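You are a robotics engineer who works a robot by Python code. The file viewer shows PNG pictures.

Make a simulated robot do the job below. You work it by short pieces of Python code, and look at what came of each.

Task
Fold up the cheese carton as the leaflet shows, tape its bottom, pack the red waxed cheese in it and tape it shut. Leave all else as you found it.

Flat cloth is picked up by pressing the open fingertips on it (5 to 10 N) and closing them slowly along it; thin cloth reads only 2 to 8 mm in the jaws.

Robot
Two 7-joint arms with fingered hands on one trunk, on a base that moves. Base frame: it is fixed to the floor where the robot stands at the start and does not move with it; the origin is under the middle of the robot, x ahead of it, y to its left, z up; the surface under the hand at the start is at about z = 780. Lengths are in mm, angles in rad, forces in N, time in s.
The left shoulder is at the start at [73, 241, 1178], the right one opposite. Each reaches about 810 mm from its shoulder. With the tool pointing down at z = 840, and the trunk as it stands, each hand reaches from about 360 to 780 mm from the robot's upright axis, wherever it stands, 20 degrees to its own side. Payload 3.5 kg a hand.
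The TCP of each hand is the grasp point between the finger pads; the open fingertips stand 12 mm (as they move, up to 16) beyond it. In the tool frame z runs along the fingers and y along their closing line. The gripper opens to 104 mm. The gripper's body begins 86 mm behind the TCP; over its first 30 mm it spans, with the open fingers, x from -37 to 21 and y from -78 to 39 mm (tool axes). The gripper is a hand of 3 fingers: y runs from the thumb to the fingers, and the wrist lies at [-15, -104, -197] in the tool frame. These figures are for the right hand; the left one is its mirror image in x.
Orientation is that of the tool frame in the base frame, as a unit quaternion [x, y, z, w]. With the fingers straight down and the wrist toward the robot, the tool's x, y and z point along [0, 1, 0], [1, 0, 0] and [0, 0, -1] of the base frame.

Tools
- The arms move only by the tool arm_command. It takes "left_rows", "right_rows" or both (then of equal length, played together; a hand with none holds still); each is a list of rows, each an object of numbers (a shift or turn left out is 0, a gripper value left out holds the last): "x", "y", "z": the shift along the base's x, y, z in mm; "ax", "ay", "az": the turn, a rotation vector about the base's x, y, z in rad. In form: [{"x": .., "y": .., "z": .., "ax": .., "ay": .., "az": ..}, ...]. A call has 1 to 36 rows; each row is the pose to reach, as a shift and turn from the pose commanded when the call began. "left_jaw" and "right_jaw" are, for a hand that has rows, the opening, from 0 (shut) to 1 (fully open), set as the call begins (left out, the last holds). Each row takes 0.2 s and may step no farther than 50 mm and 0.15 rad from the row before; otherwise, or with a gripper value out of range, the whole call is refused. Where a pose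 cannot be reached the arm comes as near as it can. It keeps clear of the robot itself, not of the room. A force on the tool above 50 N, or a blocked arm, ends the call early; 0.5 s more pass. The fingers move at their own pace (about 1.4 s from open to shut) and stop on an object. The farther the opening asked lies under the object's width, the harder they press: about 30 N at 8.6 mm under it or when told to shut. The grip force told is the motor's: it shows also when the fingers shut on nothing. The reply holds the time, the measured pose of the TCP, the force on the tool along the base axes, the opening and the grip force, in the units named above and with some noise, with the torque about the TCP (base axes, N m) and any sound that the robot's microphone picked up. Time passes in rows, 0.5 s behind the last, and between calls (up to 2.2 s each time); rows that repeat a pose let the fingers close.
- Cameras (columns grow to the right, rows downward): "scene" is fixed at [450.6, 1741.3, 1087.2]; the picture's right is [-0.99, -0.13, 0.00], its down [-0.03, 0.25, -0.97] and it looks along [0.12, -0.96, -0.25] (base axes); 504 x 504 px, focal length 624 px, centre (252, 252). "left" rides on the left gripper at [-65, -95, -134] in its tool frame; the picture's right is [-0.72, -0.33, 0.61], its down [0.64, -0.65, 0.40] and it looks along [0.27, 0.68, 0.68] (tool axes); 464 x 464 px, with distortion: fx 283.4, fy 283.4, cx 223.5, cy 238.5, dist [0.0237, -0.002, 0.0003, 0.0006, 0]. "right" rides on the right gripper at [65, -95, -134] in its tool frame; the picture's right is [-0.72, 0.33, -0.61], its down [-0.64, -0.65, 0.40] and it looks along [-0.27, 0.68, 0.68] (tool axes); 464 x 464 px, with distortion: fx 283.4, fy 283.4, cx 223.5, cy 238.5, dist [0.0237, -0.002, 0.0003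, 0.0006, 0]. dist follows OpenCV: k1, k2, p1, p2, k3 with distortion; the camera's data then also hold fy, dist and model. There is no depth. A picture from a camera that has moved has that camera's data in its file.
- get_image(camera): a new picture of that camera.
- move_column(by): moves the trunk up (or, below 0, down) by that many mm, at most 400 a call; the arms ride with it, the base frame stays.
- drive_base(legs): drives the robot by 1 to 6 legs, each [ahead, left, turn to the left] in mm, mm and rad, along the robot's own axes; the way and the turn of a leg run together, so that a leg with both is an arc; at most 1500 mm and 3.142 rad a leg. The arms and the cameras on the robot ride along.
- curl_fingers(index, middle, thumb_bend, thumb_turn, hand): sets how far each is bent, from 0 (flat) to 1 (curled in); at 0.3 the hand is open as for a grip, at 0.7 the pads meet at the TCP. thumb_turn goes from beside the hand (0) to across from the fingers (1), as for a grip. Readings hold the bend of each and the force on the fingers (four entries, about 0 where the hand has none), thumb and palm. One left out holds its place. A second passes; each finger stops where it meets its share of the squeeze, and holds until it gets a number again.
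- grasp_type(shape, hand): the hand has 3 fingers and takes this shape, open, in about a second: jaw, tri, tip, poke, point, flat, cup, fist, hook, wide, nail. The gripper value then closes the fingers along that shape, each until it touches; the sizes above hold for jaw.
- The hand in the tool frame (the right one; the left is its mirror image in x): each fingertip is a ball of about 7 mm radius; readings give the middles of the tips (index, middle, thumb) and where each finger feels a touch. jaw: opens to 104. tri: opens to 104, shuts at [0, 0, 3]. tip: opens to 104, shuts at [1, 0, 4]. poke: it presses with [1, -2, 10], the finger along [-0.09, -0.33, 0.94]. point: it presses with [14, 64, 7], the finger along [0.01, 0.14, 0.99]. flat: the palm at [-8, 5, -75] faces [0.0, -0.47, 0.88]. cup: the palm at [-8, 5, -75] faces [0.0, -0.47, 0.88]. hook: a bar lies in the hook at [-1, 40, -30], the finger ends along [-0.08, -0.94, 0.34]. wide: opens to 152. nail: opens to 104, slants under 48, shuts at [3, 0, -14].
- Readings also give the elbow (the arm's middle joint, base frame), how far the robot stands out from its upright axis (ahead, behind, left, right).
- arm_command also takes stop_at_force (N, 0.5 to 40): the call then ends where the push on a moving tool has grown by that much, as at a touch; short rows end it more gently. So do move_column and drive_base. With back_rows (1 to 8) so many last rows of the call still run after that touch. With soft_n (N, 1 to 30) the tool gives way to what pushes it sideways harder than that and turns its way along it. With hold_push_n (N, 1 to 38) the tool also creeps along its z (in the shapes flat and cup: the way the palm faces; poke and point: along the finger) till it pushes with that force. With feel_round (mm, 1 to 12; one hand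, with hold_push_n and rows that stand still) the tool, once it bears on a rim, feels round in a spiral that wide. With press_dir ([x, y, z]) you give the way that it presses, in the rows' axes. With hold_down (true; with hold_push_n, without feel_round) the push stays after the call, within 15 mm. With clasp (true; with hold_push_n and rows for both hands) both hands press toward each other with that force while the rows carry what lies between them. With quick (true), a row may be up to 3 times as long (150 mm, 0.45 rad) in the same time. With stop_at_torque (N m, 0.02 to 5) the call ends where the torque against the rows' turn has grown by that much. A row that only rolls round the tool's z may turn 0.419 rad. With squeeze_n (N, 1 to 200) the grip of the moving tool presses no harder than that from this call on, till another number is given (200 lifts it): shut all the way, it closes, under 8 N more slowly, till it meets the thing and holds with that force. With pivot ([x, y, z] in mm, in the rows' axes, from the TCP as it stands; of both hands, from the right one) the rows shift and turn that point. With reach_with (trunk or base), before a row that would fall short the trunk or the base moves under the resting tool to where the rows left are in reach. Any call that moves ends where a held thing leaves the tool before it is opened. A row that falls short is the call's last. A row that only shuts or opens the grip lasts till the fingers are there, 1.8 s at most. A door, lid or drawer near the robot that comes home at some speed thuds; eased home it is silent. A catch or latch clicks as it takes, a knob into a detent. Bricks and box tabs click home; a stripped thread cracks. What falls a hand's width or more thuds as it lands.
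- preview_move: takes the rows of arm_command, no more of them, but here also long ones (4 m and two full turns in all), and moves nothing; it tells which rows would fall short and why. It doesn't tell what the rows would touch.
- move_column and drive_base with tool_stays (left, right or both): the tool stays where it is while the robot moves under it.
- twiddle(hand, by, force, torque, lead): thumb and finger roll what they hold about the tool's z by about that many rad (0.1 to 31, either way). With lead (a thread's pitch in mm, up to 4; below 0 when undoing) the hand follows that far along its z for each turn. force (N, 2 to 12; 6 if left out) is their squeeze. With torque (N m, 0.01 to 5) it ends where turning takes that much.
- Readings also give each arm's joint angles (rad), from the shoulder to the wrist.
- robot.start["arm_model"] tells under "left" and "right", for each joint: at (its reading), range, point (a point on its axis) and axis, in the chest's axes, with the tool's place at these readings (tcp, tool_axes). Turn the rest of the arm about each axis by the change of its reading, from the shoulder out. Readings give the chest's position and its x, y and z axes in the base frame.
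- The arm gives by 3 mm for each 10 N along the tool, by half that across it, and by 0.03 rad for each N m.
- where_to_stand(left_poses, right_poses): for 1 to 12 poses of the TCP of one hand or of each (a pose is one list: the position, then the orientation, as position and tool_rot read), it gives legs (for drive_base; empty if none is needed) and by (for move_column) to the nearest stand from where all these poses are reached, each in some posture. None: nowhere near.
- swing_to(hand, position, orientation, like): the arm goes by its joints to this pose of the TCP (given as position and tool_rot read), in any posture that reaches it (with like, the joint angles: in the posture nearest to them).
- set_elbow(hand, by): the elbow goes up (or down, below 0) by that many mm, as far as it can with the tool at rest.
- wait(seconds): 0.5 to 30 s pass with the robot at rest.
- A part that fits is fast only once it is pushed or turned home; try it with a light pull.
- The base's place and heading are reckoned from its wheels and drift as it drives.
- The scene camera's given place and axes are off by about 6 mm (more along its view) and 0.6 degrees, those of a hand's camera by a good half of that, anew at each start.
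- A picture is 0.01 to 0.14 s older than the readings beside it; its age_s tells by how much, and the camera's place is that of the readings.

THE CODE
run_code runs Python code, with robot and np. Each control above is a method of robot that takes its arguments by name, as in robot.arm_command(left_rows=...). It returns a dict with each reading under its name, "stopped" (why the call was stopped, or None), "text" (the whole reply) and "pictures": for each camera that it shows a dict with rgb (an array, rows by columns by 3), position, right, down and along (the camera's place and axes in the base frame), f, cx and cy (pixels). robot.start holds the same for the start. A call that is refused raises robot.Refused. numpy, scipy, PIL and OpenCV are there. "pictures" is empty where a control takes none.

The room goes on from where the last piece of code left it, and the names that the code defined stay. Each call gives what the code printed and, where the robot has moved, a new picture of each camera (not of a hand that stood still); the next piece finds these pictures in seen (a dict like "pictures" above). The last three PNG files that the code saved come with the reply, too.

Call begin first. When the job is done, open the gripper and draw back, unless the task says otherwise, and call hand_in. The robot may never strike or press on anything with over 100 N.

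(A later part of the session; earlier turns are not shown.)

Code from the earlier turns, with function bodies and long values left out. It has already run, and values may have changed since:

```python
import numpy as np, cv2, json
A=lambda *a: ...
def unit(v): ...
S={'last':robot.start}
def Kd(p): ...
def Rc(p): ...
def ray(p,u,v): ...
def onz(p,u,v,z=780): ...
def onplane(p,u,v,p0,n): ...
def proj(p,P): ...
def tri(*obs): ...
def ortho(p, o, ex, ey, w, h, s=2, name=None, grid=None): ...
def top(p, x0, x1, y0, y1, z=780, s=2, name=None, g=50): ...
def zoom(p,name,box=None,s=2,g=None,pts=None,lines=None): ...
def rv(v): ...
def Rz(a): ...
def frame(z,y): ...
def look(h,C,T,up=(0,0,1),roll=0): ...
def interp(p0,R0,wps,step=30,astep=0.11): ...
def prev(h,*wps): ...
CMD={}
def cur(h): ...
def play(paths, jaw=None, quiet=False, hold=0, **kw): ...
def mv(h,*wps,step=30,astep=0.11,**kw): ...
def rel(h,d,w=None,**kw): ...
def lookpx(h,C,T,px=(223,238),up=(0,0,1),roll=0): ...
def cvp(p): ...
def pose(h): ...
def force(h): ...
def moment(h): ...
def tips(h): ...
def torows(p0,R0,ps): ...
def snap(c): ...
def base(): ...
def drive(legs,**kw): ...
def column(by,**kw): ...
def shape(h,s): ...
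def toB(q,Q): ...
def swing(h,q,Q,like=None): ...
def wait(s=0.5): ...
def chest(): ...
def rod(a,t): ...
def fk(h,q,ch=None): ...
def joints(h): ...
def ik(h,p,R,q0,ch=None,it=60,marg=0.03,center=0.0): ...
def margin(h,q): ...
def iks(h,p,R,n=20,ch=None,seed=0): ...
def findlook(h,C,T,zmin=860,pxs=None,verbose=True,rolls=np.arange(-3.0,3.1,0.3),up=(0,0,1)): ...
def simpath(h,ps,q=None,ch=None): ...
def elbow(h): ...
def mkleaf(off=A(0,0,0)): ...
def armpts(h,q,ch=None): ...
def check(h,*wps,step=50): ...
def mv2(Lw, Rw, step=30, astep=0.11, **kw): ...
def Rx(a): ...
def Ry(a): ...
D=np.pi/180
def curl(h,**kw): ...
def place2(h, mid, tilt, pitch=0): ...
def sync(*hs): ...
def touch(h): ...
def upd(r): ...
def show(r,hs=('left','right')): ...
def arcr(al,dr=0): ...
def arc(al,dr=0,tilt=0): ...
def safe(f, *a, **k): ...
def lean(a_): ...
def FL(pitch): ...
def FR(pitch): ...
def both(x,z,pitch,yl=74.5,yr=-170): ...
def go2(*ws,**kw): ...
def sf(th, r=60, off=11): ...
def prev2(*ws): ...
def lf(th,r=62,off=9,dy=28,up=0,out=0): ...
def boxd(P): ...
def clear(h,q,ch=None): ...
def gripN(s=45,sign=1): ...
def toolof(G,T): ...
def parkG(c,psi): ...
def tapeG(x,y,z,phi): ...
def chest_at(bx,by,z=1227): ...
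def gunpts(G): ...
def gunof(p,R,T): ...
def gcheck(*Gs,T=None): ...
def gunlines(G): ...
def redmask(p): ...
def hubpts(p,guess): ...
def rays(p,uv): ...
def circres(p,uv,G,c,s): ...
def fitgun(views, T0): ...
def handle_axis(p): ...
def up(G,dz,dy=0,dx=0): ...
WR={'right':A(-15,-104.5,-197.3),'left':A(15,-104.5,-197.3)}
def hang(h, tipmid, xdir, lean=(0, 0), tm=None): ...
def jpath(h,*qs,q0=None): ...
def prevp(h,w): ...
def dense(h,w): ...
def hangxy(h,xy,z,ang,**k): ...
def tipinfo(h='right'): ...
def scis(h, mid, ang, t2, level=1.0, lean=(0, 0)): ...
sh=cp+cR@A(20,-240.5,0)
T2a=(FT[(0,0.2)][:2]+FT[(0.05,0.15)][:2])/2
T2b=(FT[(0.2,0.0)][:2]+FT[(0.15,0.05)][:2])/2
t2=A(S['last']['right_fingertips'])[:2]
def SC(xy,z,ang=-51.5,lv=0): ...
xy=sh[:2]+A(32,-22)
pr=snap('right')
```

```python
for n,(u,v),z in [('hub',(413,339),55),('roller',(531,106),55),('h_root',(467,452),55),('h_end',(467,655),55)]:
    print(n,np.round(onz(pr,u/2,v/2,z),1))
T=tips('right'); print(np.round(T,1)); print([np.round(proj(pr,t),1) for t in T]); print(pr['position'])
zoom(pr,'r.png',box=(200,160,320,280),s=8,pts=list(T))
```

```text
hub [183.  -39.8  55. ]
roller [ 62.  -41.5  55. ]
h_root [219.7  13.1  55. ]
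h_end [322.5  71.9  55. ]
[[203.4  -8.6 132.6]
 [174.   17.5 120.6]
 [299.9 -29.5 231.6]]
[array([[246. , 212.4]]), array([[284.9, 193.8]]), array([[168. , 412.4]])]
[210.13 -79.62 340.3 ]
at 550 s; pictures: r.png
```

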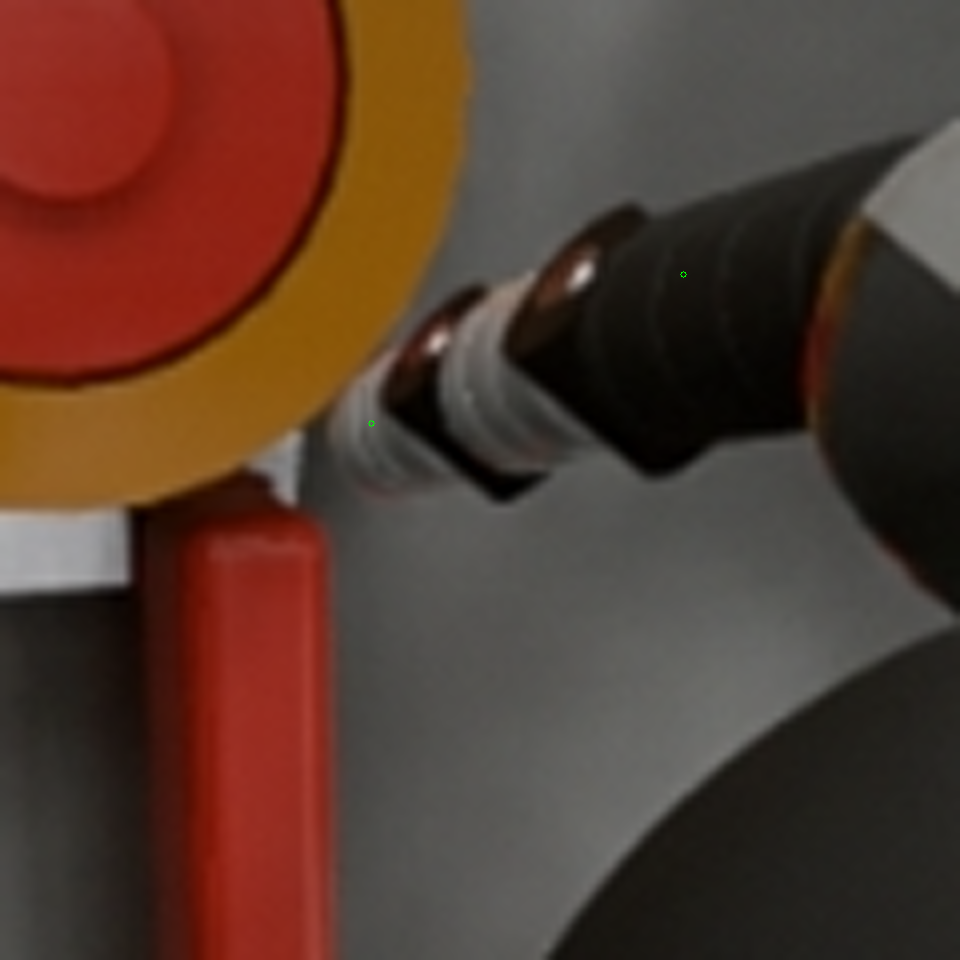

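```python
drive([[70,-2,0]])
r=upd(robot.curl_fingers(hand='right',index=0.24,middle=0.0)); tipinfo()
t2=A(S['last']['right_fingertips'])[:2]
cp,cR=chest(); sh=cp+cR@A(20,-240.5,0); print('shoulder',sh)
xy=A(246,27.5); print(xy-sh[:2])
mv('right',SC(xy,80,-44),step=15); print(np.round(joints('right'),2),np.round(tips('right'),1))
pr=snap('right'); zoom(pr,'r.png',box=(140,120,340,320),s=5,pts=list(tips('right')))
```

```text
left p [158.33 801.15 200.7 ] F [0.35 0.62 0.3 ] M [-0.   -0.01 -0.01] w 61.9 gf 0.2 ff [0.0, 0.1, 0.1, 0.1, 0.1, 0.1]  
right p [324.85 -19.73 181.6 ] F [-0.68 -0.92 -0.3 ] M [-0.01  0.01  0.01] w 125.6 gf 0.1 ff [0.0, 0.0, 0.0, 0.0, 0.1, 0.0]  
base [ 23.98 287.88  -0.01]
bend [0.24, 0.0, 0.2, 1.0] tips [[6.9, 67.7, -1.3], [-10.9, 105.9, -19.9], [-0.4, -67.1, -1.8]] r [261.8 275.2 199.6] sep 46.1
shoulder [210.82  44.36 896.34]
[ 35.18 -16.86]
right p [309.26   0.85 133.6 ] F [-0.15  0.17  0.7 ] M [-0.   -0.01 -0.01] w 119.6 gf 0.0 ff [0.0, 0.0, 0.0, 0.0, 0.0, 0.0]  
[ 0.17 -0.1   0.31  0.85  0.15 -0.36  3.  ] [[262.4  12.3  85.6]
 [230.8  42.9  71.9]
 [351.5 -15.9 183. ]]
at 554 s; pictures: scene, right, left, r.png
```

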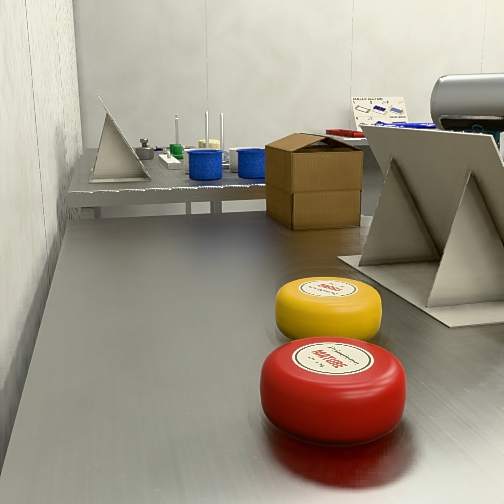

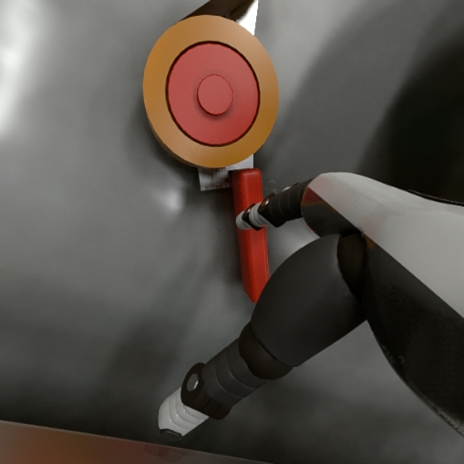

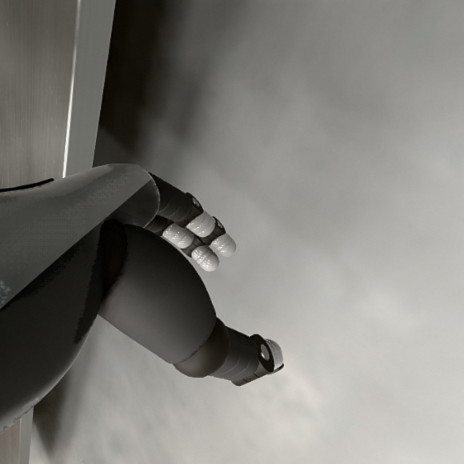

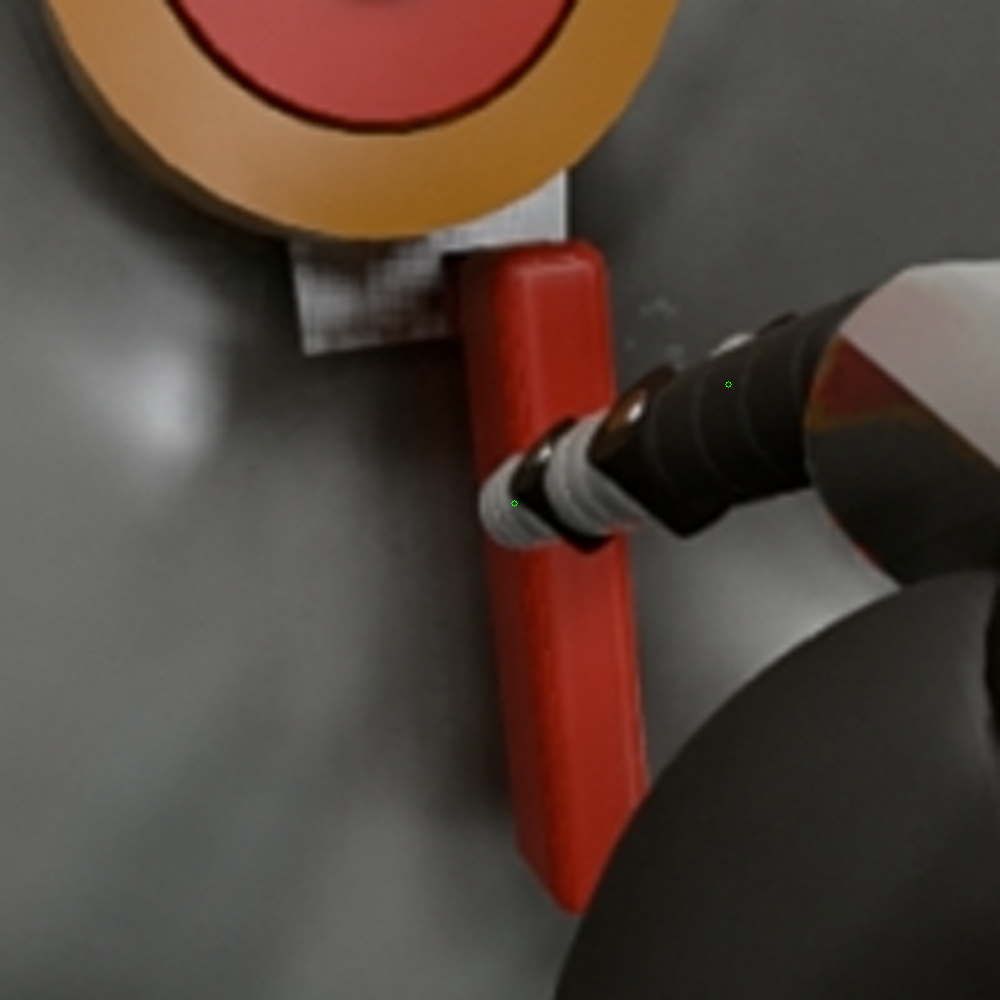

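```python
a=onz(pr,250.6-2.5,171,55); b=onz(pr,260-2.5,270,55); print(a,b); hd=unit(b-a); hn=A(hd[1],-hd[0],0); print(np.degrees(np.arctan2(hd[1],hd[0])))
for t in tips('right')[:2]: print('along',round(np.dot(t-a,hd),1),'across',round(np.dot(t-a,hn),1))
mid=tips('right')[:2].mean(0); e=np.dot(mid-a,hn); print(e)
xy=xy-hn[:2]*np.clip(e+1.0,-5,5)
mv('right',SC(xy,76,-44),step=5,quiet=True)
r=mv('right',SC(xy,44,-44),step=3,stop_at_force=4,hold=2); print(np.round(joints('right'),2),np.round(tips('right'),1)); print(S['last']['right_finger forces'],touch('right'))
pr=snap('right'); zoom(pr,'r.png',box=(140,120,340,320),s=5,pts=list(tips('right')))
```

```text
[223.02   9.82  55.  ] [300.1   56.23  55.  ]
31.052359480955747
along 35.0 across 18.2
along 23.7 across -24.3
-3.072443099087928
  note right: off by [-0.47 -0.49  4.35] mm, 0.005 rad
right p [309.49  -1.6  102.9 ] F [-0.95  0.05 -0.3 ] M [-0.01 -0.01 -0.01] w 119.6 gf 0.2 ff [0.1, 0.0, 0.0, 0.0, 0.0, 0.0]  
   right hand out of reach, approached as far as the arm can : row 11 (row 11: the arm is stretched; short by 6.0 mm and 0.0 rad)
[ 0.45  0.06 -0.21  0.22  0.69 -0.02  3.  ] [[262.4  10.   55.1]
 [230.6  40.6  41.8]
 [351.9 -18.6 152.1]]
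[0.1, 0.0, 0.0, 0.0, 0.0, 0.0] None
at 557 s; pictures: scene, right, r.png
```

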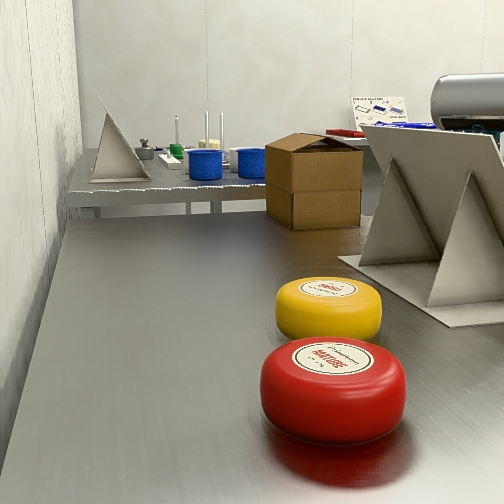

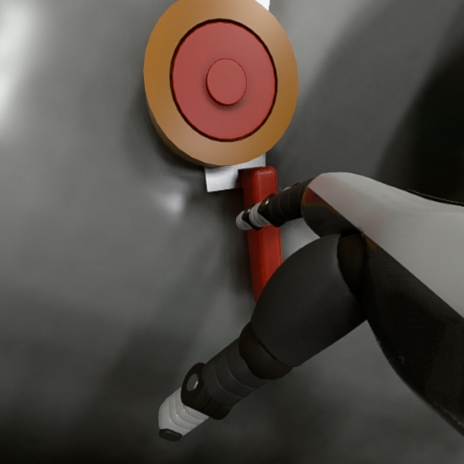

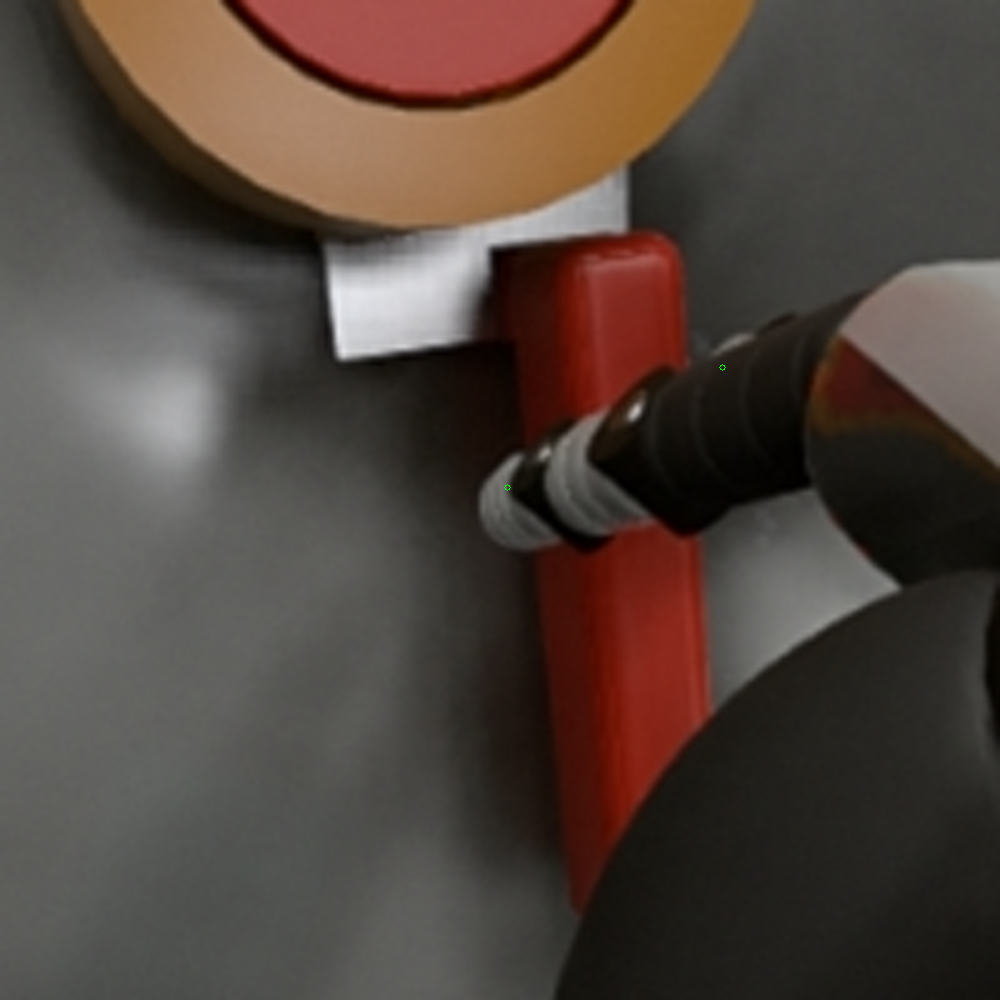

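```python
def ff(h='right'): 
    L=S['last']; print('ff',L[h+'_finger forces'],'F',np.round(force(h),1),'tipsW',np.round(tips(h)[:2],1).tolist(), {k:v for k,v in L.items() if 'touch' in k and k.startswith(h)})
for i,m in [(0.16,0.0),(0.11,0.0),(0.07,0.02)]:
    r=upd(robot.curl_fingers(hand='right',index=i,middle=m)); tipinfo(); ff()
pr=snap('right'); zoom(pr,'r.png',box=(140,120,340,320),s=5,pts=list(tips('right')))
```

```text
bend [0.17, 0.0, 0.23, 1.0] tips [[9.6, 75.3, -5.0], [-10.9, 105.9, -19.9], [-0.4, -67.1, -1.8]] r [264.4 275.2 199.6] sep 39.7
ff [0.9, 0.0, 0.0, 0.1, 0.0, 0.1] F [-0.1 -0.2  0.5] tipsW [[254.4, 10.5, 52.1], [231.0, 40.9, 41.7]] {'right_touch': [[4.4, 81.8, -3.9], None, None]}
bend [0.13, 0.0, 0.25, 1.0] tips [[10.5, 80.4, -8.3], [-11.5, 107.7, -19.9], [-0.4, -67.1, -1.8]] r [265.6 276.6 199.6] sep 36.9
ff [6.2, 3.3, 0.0, 0.1, 0.1, 0.0] F [ 0.6 -2.   4.3] tipsW [[248.2, 10.8, 50.8], [229.6, 41.0, 40.5]] {'right_touch': [[6.0, 88.2, -9.0], [-7.1, 100.8, -19.8], None]}
bend [0.15, 0.03, 0.25, 1.0] tips [[8.8, 77.7, -6.6], [-12.9, 102.1, -15.8], [-0.4, -67.1, -1.8]] r [264.8 275.  199.6] sep 33.9
ff [7.3, 7.2, 0.1, 0.0, 0.0, 0.0] F [-0.8 -0.7 -1.4] tipsW [[251.1, 11.4, 51.2], [236.0, 40.1, 41.3]] {'right_touch': [[5.5, 85.1, -7.0], [-10.0, 98.6, -15.4], None]}
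at 561 s; pictures: scene, right, r.png
```

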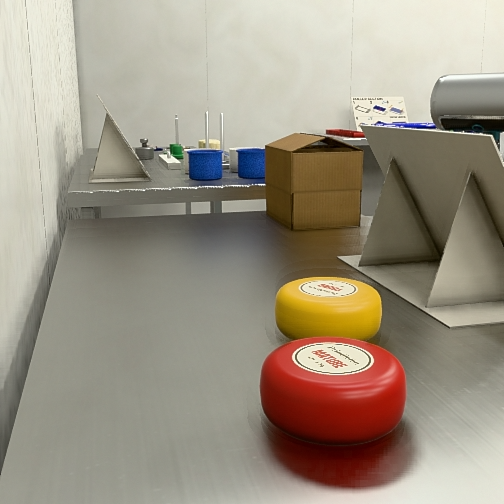

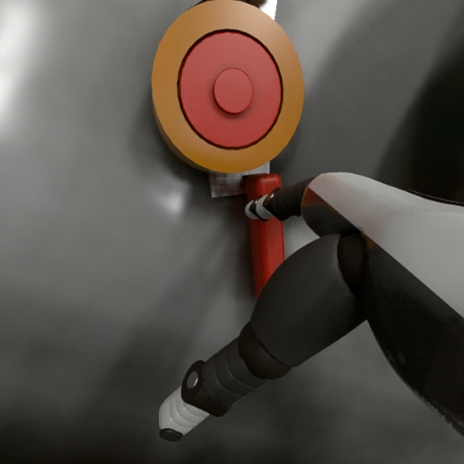

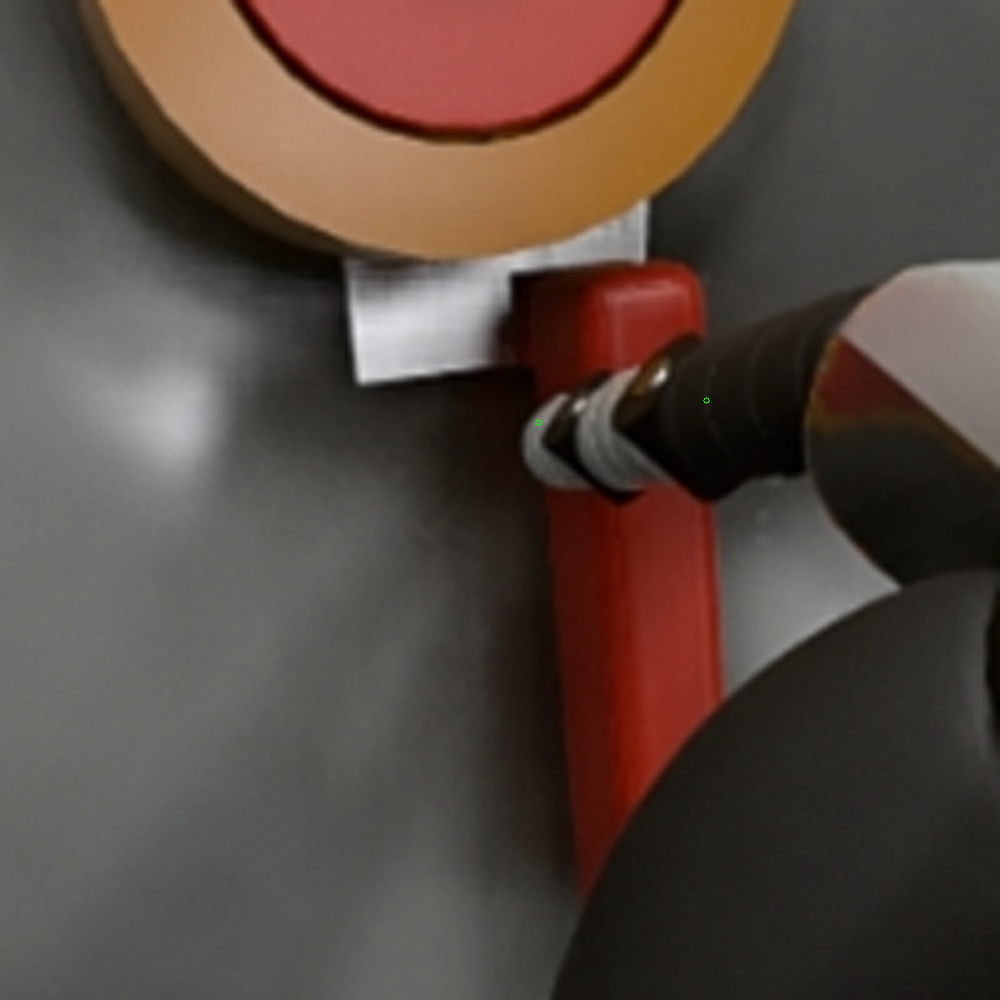

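```python
drive([[-60,-36,0]],stop_at_force=15); ff(); tipinfo()
pr=snap('right'); zoom(pr,'r.png',box=(140,120,340,320),s=5,pts=list(tips('right')))
```

```text
left p [ 98.76 766.21 199.6 ] F [ 0.64  0.82 -0.7 ] M [-0.   -0.03 -0.02] w 61.9 gf 0.1 ff [0.0, 0.0, 0.0, 0.0, 0.0, 0.1]  
right p [250.55 -37.65 101.8 ] F [ 0.85 -1.4   4.8 ] M [0.01 0.27 0.12] w 142.2 gf 8.2 ff [8.6, 6.7, 0.0, 0.0, 0.0, 0.0] touch [array([174.4 , -16.45,  44.84]), array([172.08,   6.81,  46.11]), None]
base [-33.26 249.02  -0.01]
ff [8.6, 6.7, 0.0, 0.0, 0.0, 0.0] F [ 0.8 -1.4  4.8] tipsW [[177.4, -22.1, 49.2], [169.0, 11.5, 41.5]] {'right_touch': [[7.1, 95.8, -16.3], [-14.2, 102.4, -23.4], None]}
bend [0.07, 0.0, 0.25, 1.0] tips [[11.3, 89.3, -16.2], [-17.4, 108.9, -23.2], [-0.4, -67.1, -1.8]] r [266.5 275.4 199.6] sep 35.5
at 566 s; pictures: scene, right, left, r.png
```

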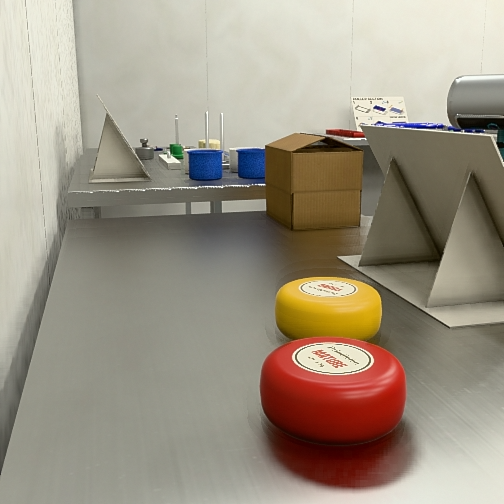

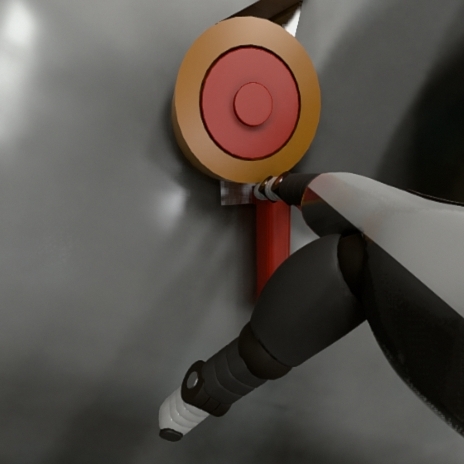

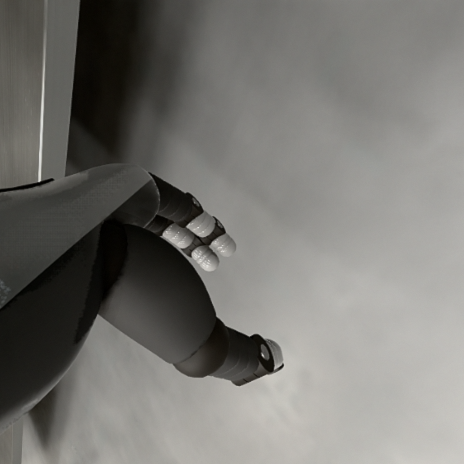

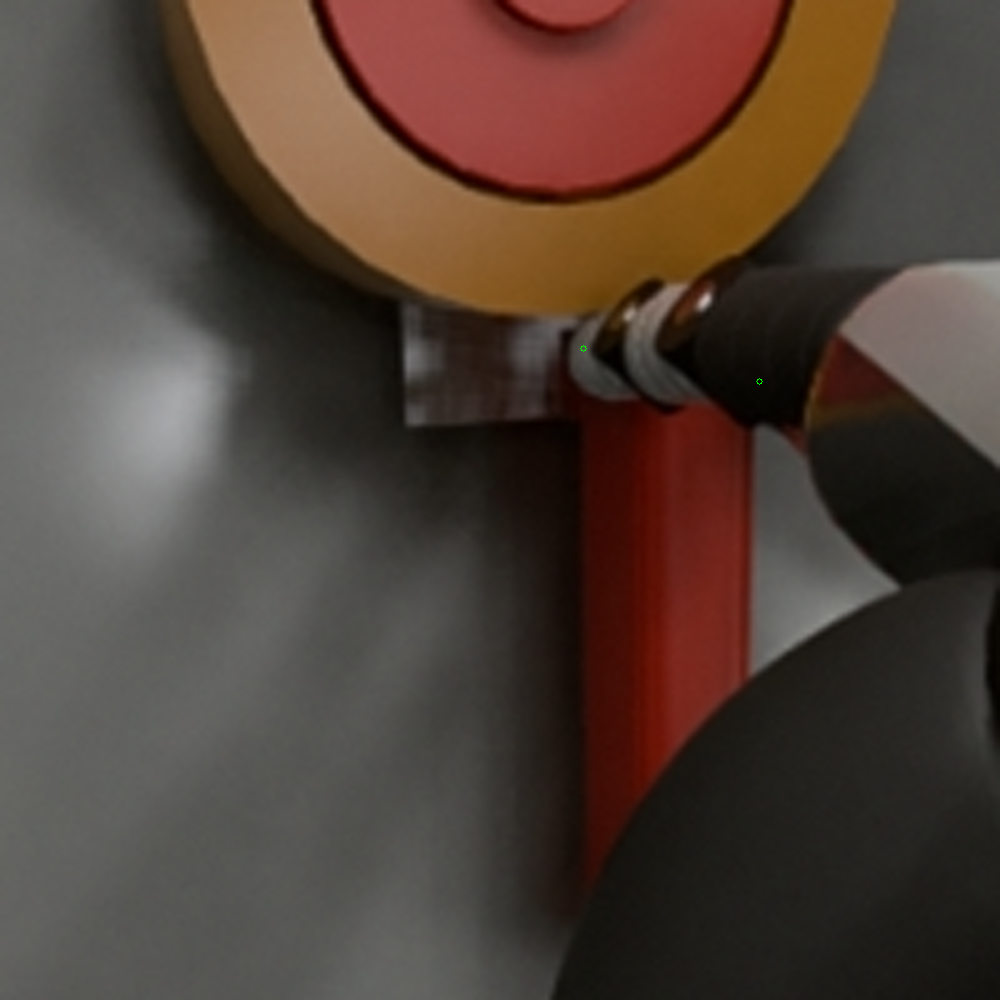

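```python
for k in range(2):
    drive([[-140,-84,0]],stop_at_force=15); ff(); tipinfo()
pr=snap('right'); zoom(pr,'r.png',s=2,pts=list(tips('right')))
```

```text
left p [-37.05 683.63 200.1 ] F [-0.68 -0.92 -0.8 ] M [-0.02 -0.01  0.  ] w 61.9 gf 0.1 ff [0.1, 0.0, 0.0, 0.0, 0.0, 0.0]  
right p [ 114.62 -118.9   101.  ] F [-0.27  0.96  0.7 ] M [ 0.06  0.04 -0.01] w 134.6 gf 1.4 ff [0.0, 1.5, 0.0, 0.1, 0.0, 0.1] touch [None, array([ 50.98, -74.51,  42.83]), None]
base [-171.45  167.47   -0.  ]
ff [0.0, 1.5, 0.0, 0.1, 0.0, 0.1] F [-0.3  1.   0.7] tipsW [[52.3, -98.0, 50.8], [44.5, -71.5, 39.9]] {'right_touch': [None, [-18.8, 94.5, -11.0], None]}
bend [0.13, 0.03, 0.25, 1.0] tips [[2.6, 81.9, -11.2], [-19.4, 101.6, -13.9], [-0.4, -67.1, -1.8]] r [264.  275.9 199.6] sep 29.7
left p [-173.53  601.52  200.6 ] F [ 0.48  0.67 -0.1 ] M [ 0.01 -0.02  0.  ] w 61.9 gf 0.0 ff [0.1, 0.0, 0.0, 0.0, 0.0, 0.0]  
right p [ -24.4  -202.59  102.1 ] F [-0.4  -1.02 -0.6 ] M [-0.1   0.03  0.19] w 145.4 gf 4.9 ff [4.4, 4.3, 0.0, 0.0, 0.0, 0.1] touch [array([-107.01, -182.  ,   52.51]), array([ -97.41, -155.67,   42.24]), None]
base [-309.41   84.33   -0.01]
ff [4.4, 4.3, 0.0, 0.0, 0.0, 0.1] F [-0.4 -1.  -0.6] tipsW [[-100.3, -180.4, 51.3], [-100.5, -154.1, 42.5]] {'right_touch': [[9.2, 94.8, -25.2], [-18.3, 102.5, -16.5], None]}
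bend [0.03, 0.01, 0.25, 1.0] tips [[5.6, 91.7, -20.1], [-18.8, 104.7, -19.1], [-0.4, -67.1, -1.8]] r [265.2 274.8 199.6] sep 27.7
at 586 s; pictures: scene, right, left, r.png
```

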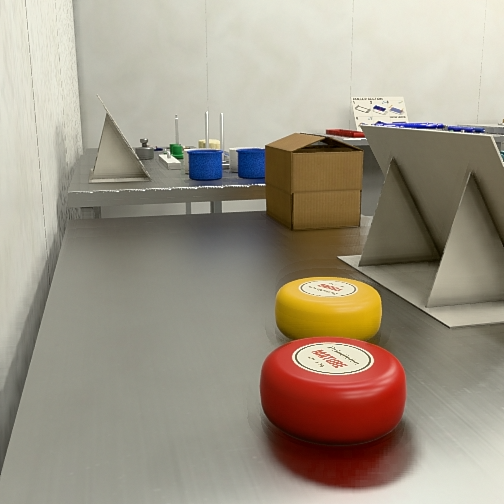

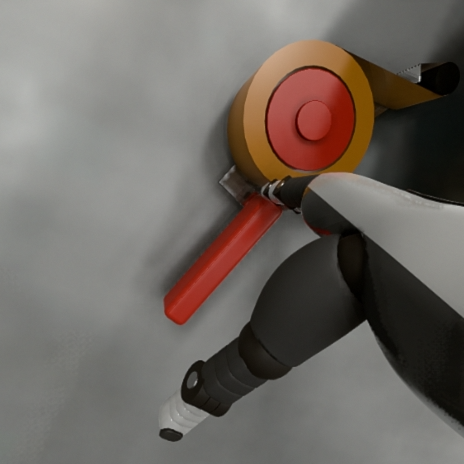

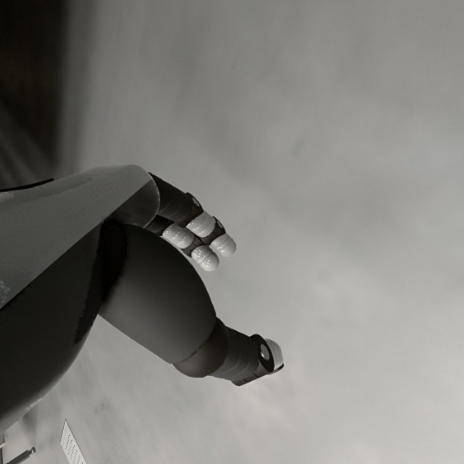

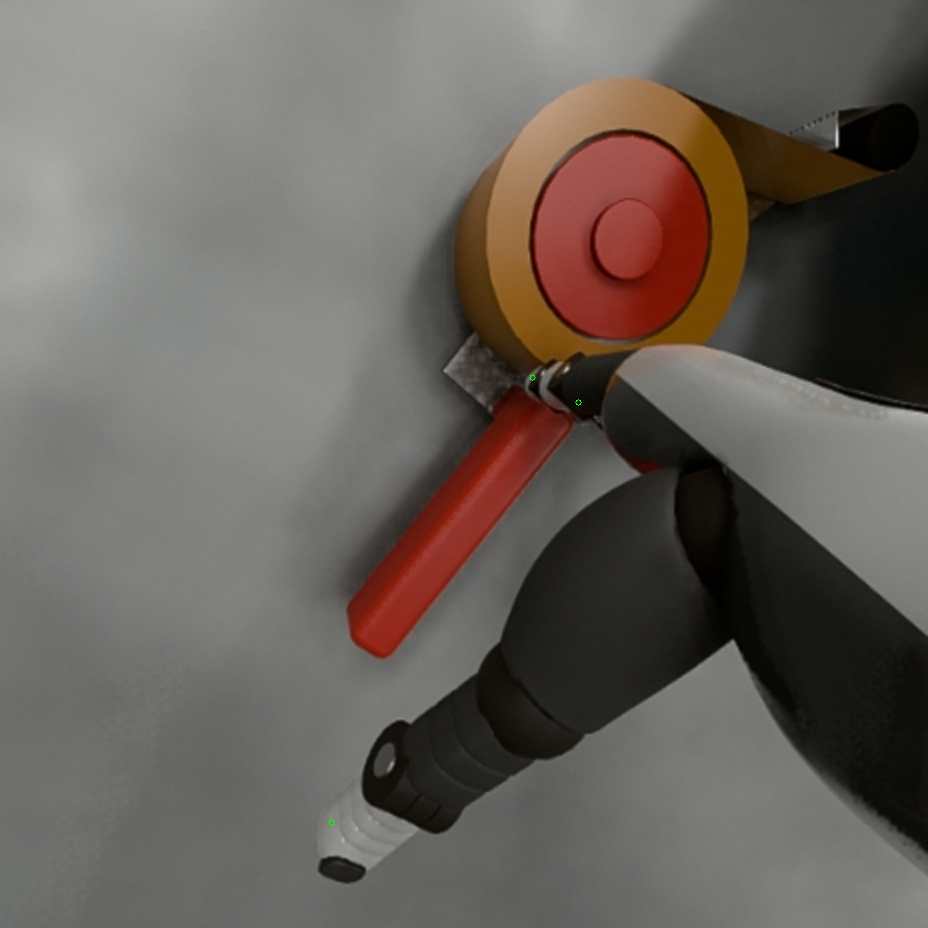

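```python
CMD.clear()
r=upd(robot.curl_fingers(hand='right',index=0.08,middle=0.0)); tipinfo(); ff()
rel('right',[0,0,45],step=8); ff()
rel('right',[25,-20,50],step=15)
pr=snap('right'); zoom(pr,'r.png',s=2,pts=list(tips('right'))); print(base())
```

```text
bend [0.03, 0.02, 0.25, 1.0] tips [[12.5, 94.3, -24.8], [-9.5, 103.3, -15.2], [-0.4, -67.1, -1.8]] r [264.6 276.4 199.6] sep 25.6
ff [2.0, 1.1, 0.0, 0.0, 0.1, 0.1] F [ 0.8 -0.2 -0.4] tipsW [[-106.4, -187.3, 51.6], [-98.8, -166.1, 39.5]] {'right_touch': [[10.8, 98.7, -31.4], [-3.7, 98.9, -14.9], None]}
STOPPED: stopped in row 6 (right hand): the arm was blocked; the commanded pose is now the measured
right p [ -23.44 -199.85  112.1 ] F [ 0.11  0.28 -0.3 ] M [-0.01  0.01  0.01] w 151.2 gf 0.1 ff [0.0, 0.0, 0.0, 0.0, 0.1, 0.0]  
   stops so far : 1
ff [0.0, 0.0, 0.0, 0.0, 0.1, 0.0] F [ 0.1  0.3 -0.3] tipsW [[-115.4, -180.9, 71.7], [-103.5, -159.5, 51.5]] {}
  note right: off by [-25.04  19.91 -50.  ] mm, 0.000 rad
right p [ -23.48 -199.94  112.1 ] F [-0.06  0.13 -0.1 ] M [ 0.01 -0.02  0.02] w 151.2 gf 0.0 ff [0.1, 0.0, 0.0, 0.1, 0.1, 0.0]  
   right hand out of reach, approached as far as the arm can : row 1 (row 1: joint 4, 7 at its end (1 is at the shoulder); short by 15.0 mm and 0.0 rad)
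   stops so far : 1
[-309.5    84.37   -0.01]
at 593 s; pictures: scene, right, r.png
```

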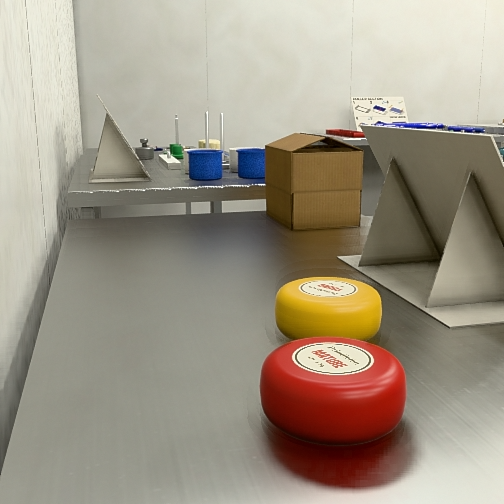

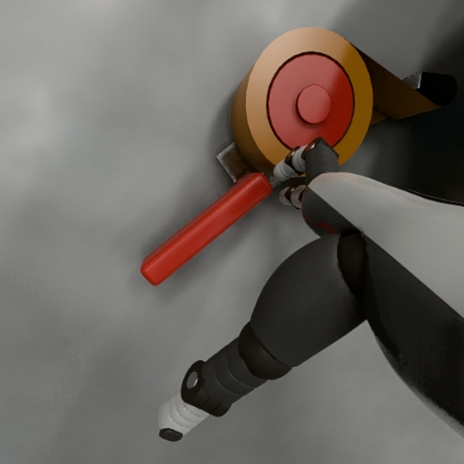

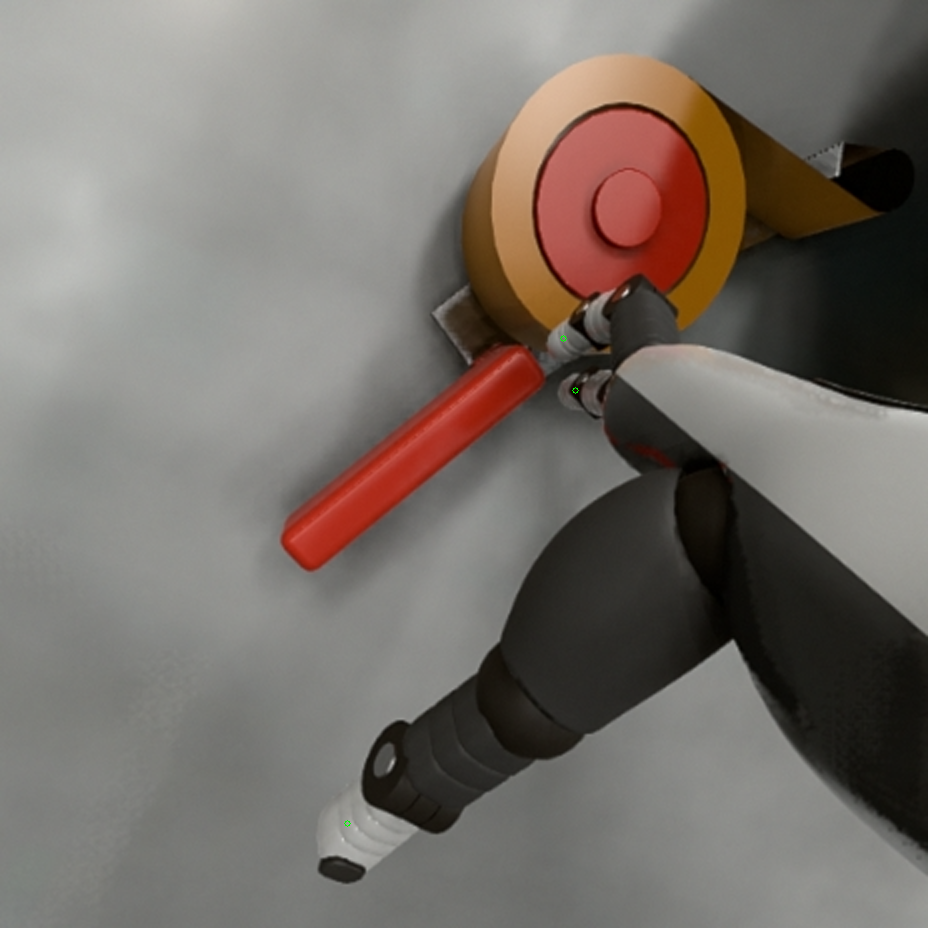

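```python
print(np.round(joints('right'),3)); tipinfo(); ff(); print(chest()[0])
for n,(u,v),z in [('hub',(622,208),55),('roller',(885,180),55),('h_root',(528,365),55),('h_end',(298,556),55)]:
    q=onz(pr,u/2-2.5,v/2,z); print(n,np.round(q,1),round(np.linalg.norm(q[:2]-base()[:2])))
column(45); print(np.round(joints('right'),3)); ff()
```

```text
[ 0.56  0.03 -1.16  0.02  1.59  0.05  3.03]
bend [0.0, 0.0, 0.25, 1.0] tips [[12.5, 94.4, -37.2], [-11.4, 105.8, -19.7], [-0.4, -67.1, -1.8]] r [256.8 275.3 199.6] sep 31.7
ff [0.1, 0.0, 0.0, 0.1, 0.1, 0.0] F [-0.1  0.1 -0.1] tipsW [[-115.4, -181.0, 71.7], [-103.5, -159.6, 51.5]] {}
[-142.41   85.08  912.9 ]
hub [-172.5 -176.    55. ] 294
roller [-235.9  -73.3   55. ] 174
h_root [-102.9 -185.5   55. ] 340
h_end [   0.8 -240.2   55. ] 449
left p [-174.66  601.1   246.3 ] F [ 0.02 -0.22  0.1 ] M [-0.02 -0.01  0.02] w 61.9 gf 0.1 ff [0.1, 0.0, 0.0, 0.0, 0.0, 0.0]  
right p [  -4.25 -202.93  162.3 ] F [ 0.06 -0.67  0.6 ] M [-0.01 -0.02  0.  ] w 151.2 gf 0.1 ff [0.1, 0.0, 0.0, 0.0, 0.0, 0.0]  
   stops so far : 1
   the right hand was carried 18.0 mm aside : 
chest [-184.9, 19.1, 957.0] [-52.0, 702.0]
[ 0.53  0.03 -0.55  0.04  1.42  0.03  2.59]
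ff [0.1, 0.0, 0.0, 0.0, 0.0, 0.0] F [ 0.1 -0.7  0.6] tipsW [[-94.7, -184.1, 118.6], [-82.1, -162.7, 98.8]] {}
at 594 s; pictures: scene, right, left
```

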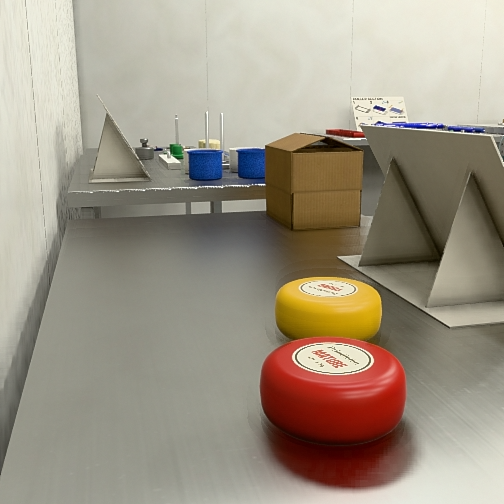

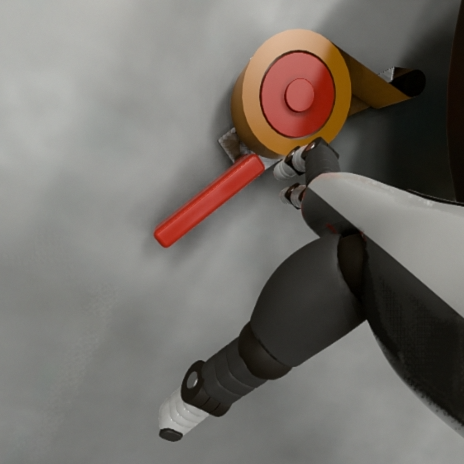

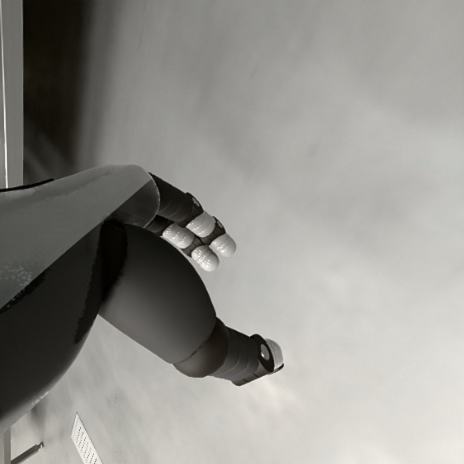

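```python
drive([[-60,130,0]],stop_at_force=10)
r=upd(robot.curl_fingers(hand='right',index=0.3,middle=0.3)); tipinfo()
r=upd(robot.curl_fingers(hand='right',index=0.2,middle=0.0)); tipinfo()
t2=A(S['last']['right_fingertips'])[:2]
cp,cR=chest(); sh=cp+cR@A(20,-240.5,0); print('shoulder',sh)
w=SC(sh[:2]+A(60,-50),200,-20)
q=ik('right',w[0],w[1],A(0.1,0.1,0,1.2,0.2,-0.6,2.5)); print(q)
swing('right',w[0],w[1],like=[0.1,0.1,0,1.2,0.2,-0.6,2.5]); print(np.round(joints('right'),2))
pr=snap('right'); b=base()
zoom(pr,'r.png',s=2,pts=[A(b[0]+R_*np.cos(a),b[1]+R_*np.sin(a),0) for a in np.arange(0,6.28,0.1) for R_ in (240,)])
```

```text
left p [-231.87  729.58  245.7 ] F [-0.04 -0.09 -0.2 ] M [ 0.02 -0.01 -0.02] w 61.9 gf 0.0 ff [0.0, 0.1, 0.0, 0.0, 0.0, 0.1]  
right p [-61.63 -75.14 162.4 ] F [-0.2  -0.24 -0.5 ] M [ 0.02  0.05 -0.03] w 151.2 gf 0.0 ff [0.0, 0.0, 0.1, 0.0, 0.1, 0.1]  
   stops so far : 1
base [-366.6   214.52   -0.01]
bend [0.2, 0.3, 0.14, 0.99] tips [[6.9, 73.1, -4.3], [-11.1, 58.8, 4.6], [-0.4, -67.1, -1.8]] r [263.2 259.7 199.6] sep 24.7
bend [0.22, 0.06, 0.16, 1.0] tips [[8.6, 68.5, -1.2], [-10.7, 99.0, -14.0], [-0.5, -67.7, -1.5]] r [262.6 273.9 199.8] sep 38.3
shoulder [-206.26  -27.42  949.06]
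(array([-0.11,  0.04,  0.12,  1.36,  0.27, -0.74,  2.64]), np.float64(0.007369889751900688), np.float64(3.2680273513215513e-05), array([[-205.65,   39.57,  949.06],
       [-206.26,  -27.42,  949.06],
       [-251.45,  -30.61,  870.76],
       [-332.14,  -41.49,  673.83],
       [-285.75,  -53.17,  593.34],
       [-146.29,  -77.46,  467.59],
       [-139.67,  -72.95,  413.16]]))
right p [-82.38 -67.26 252.7 ] F [-0.41  0.05  0.1 ] M [ 0.03  0.03 -0.01] w 125.2 gf 0.1 ff [0.0, 0.1, 0.0, 0.0, 0.1, 0.0]  
   stops so far : 1
[-0.11  0.08  0.06  1.35  0.28 -0.73  2.71]
at 604 s; pictures: scene, right, left, r.png
```

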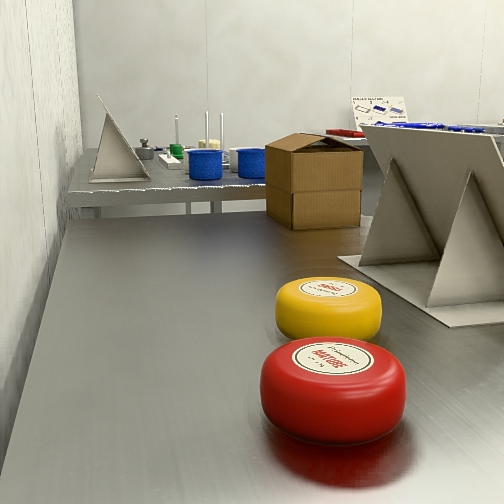

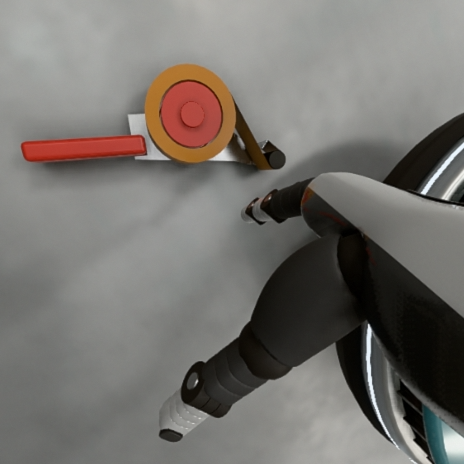

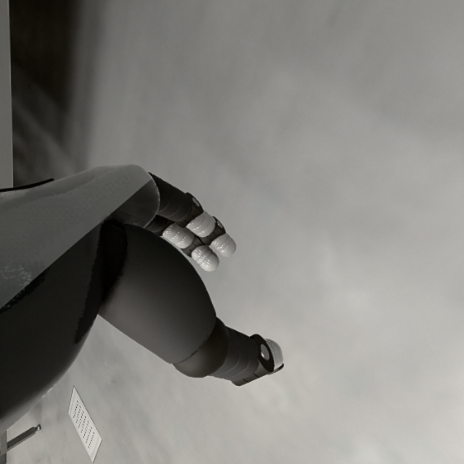

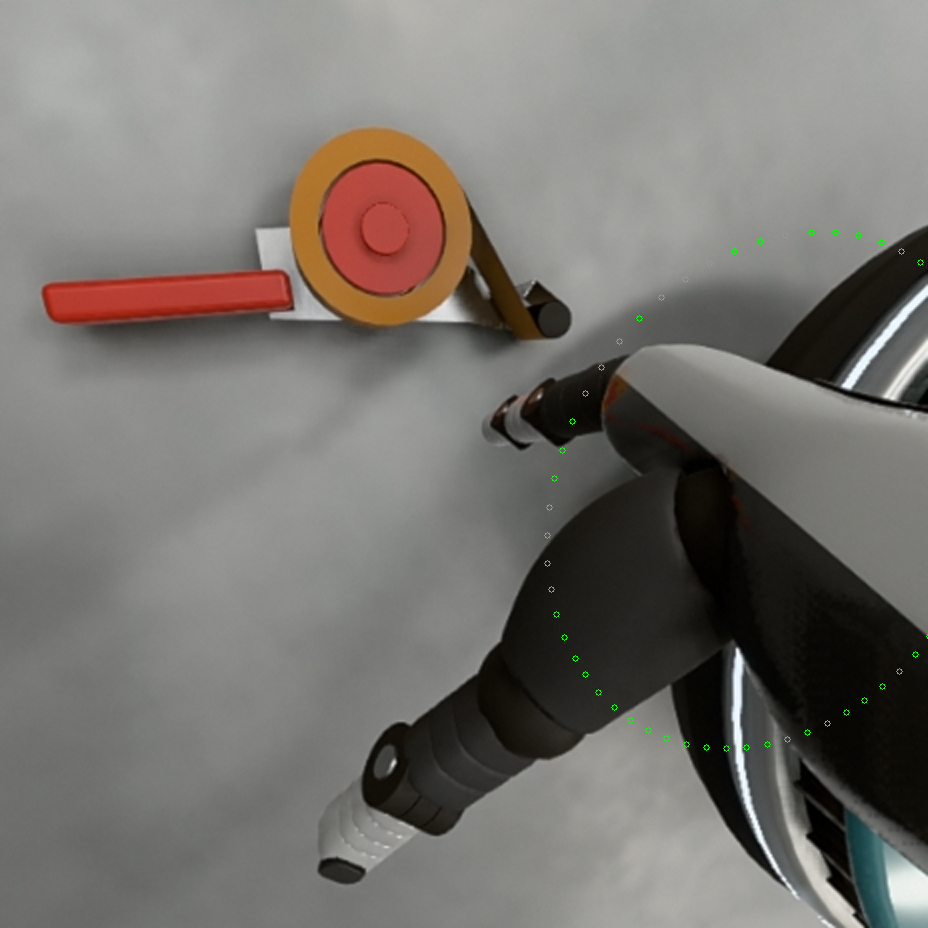

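```python
G0={}
for n,(u,v),z in [('hub',(381,228),55),('roller',(553,318),55),('h_root',(286,292),55),('h_end',(48,303),55)]:
    G0[n]=onz(pr,u/2-2.5,v/2,z); print(n,np.round(G0[n],1))
rel('right',[0,0,2],squeeze_n=200,quiet=True); rel('left',[0,0,2],squeeze_n=200,quiet=True)
for k in range(3):
    r=upd(robot.curl_fingers(hand='right',index=0.24,middle=0.0,thumb_bend=0.0,thumb_turn=0.0))
tipinfo()
drive([[-260,-60,0],[0,-620,0]])
ps=snap('scene')
```

```text
hub [-171.1 -176.8   55. ]
roller [-235.7  -73.8   55. ]
h_root [-103.8 -177.2   55. ]
h_end [   1.5 -237.1   55. ]
bend [0.24, 0.01, 0.01, 0.07] tips [[6.7, 68.4, -0.7], [-11.8, 105.1, -19.7], [106.2, -47.5, -86.9]] r [262.7 274.7 173.6] sep 45.3
left p [-497.24   67.88  246.9 ] F [ 0.69 -0.16  0.7 ] M [-0.01  0.01 -0.02] w 61.9 gf 0.1 ff [0.0, 0.0, 0.0, 0.1, 0.1, 0.1]  
right p [-349.22 -728.06  256.4 ] F [-0.16 -0.69  0.2 ] M [ 0.01 -0.01  0.01] w 160.9 gf 0.0 ff [0.1, 0.1, 0.0, 0.0, 0.0, 0.0]  
   stops so far : 1
base [-631.06 -446.78   -0.01]
at 614 s; pictures: scene, right, left
```

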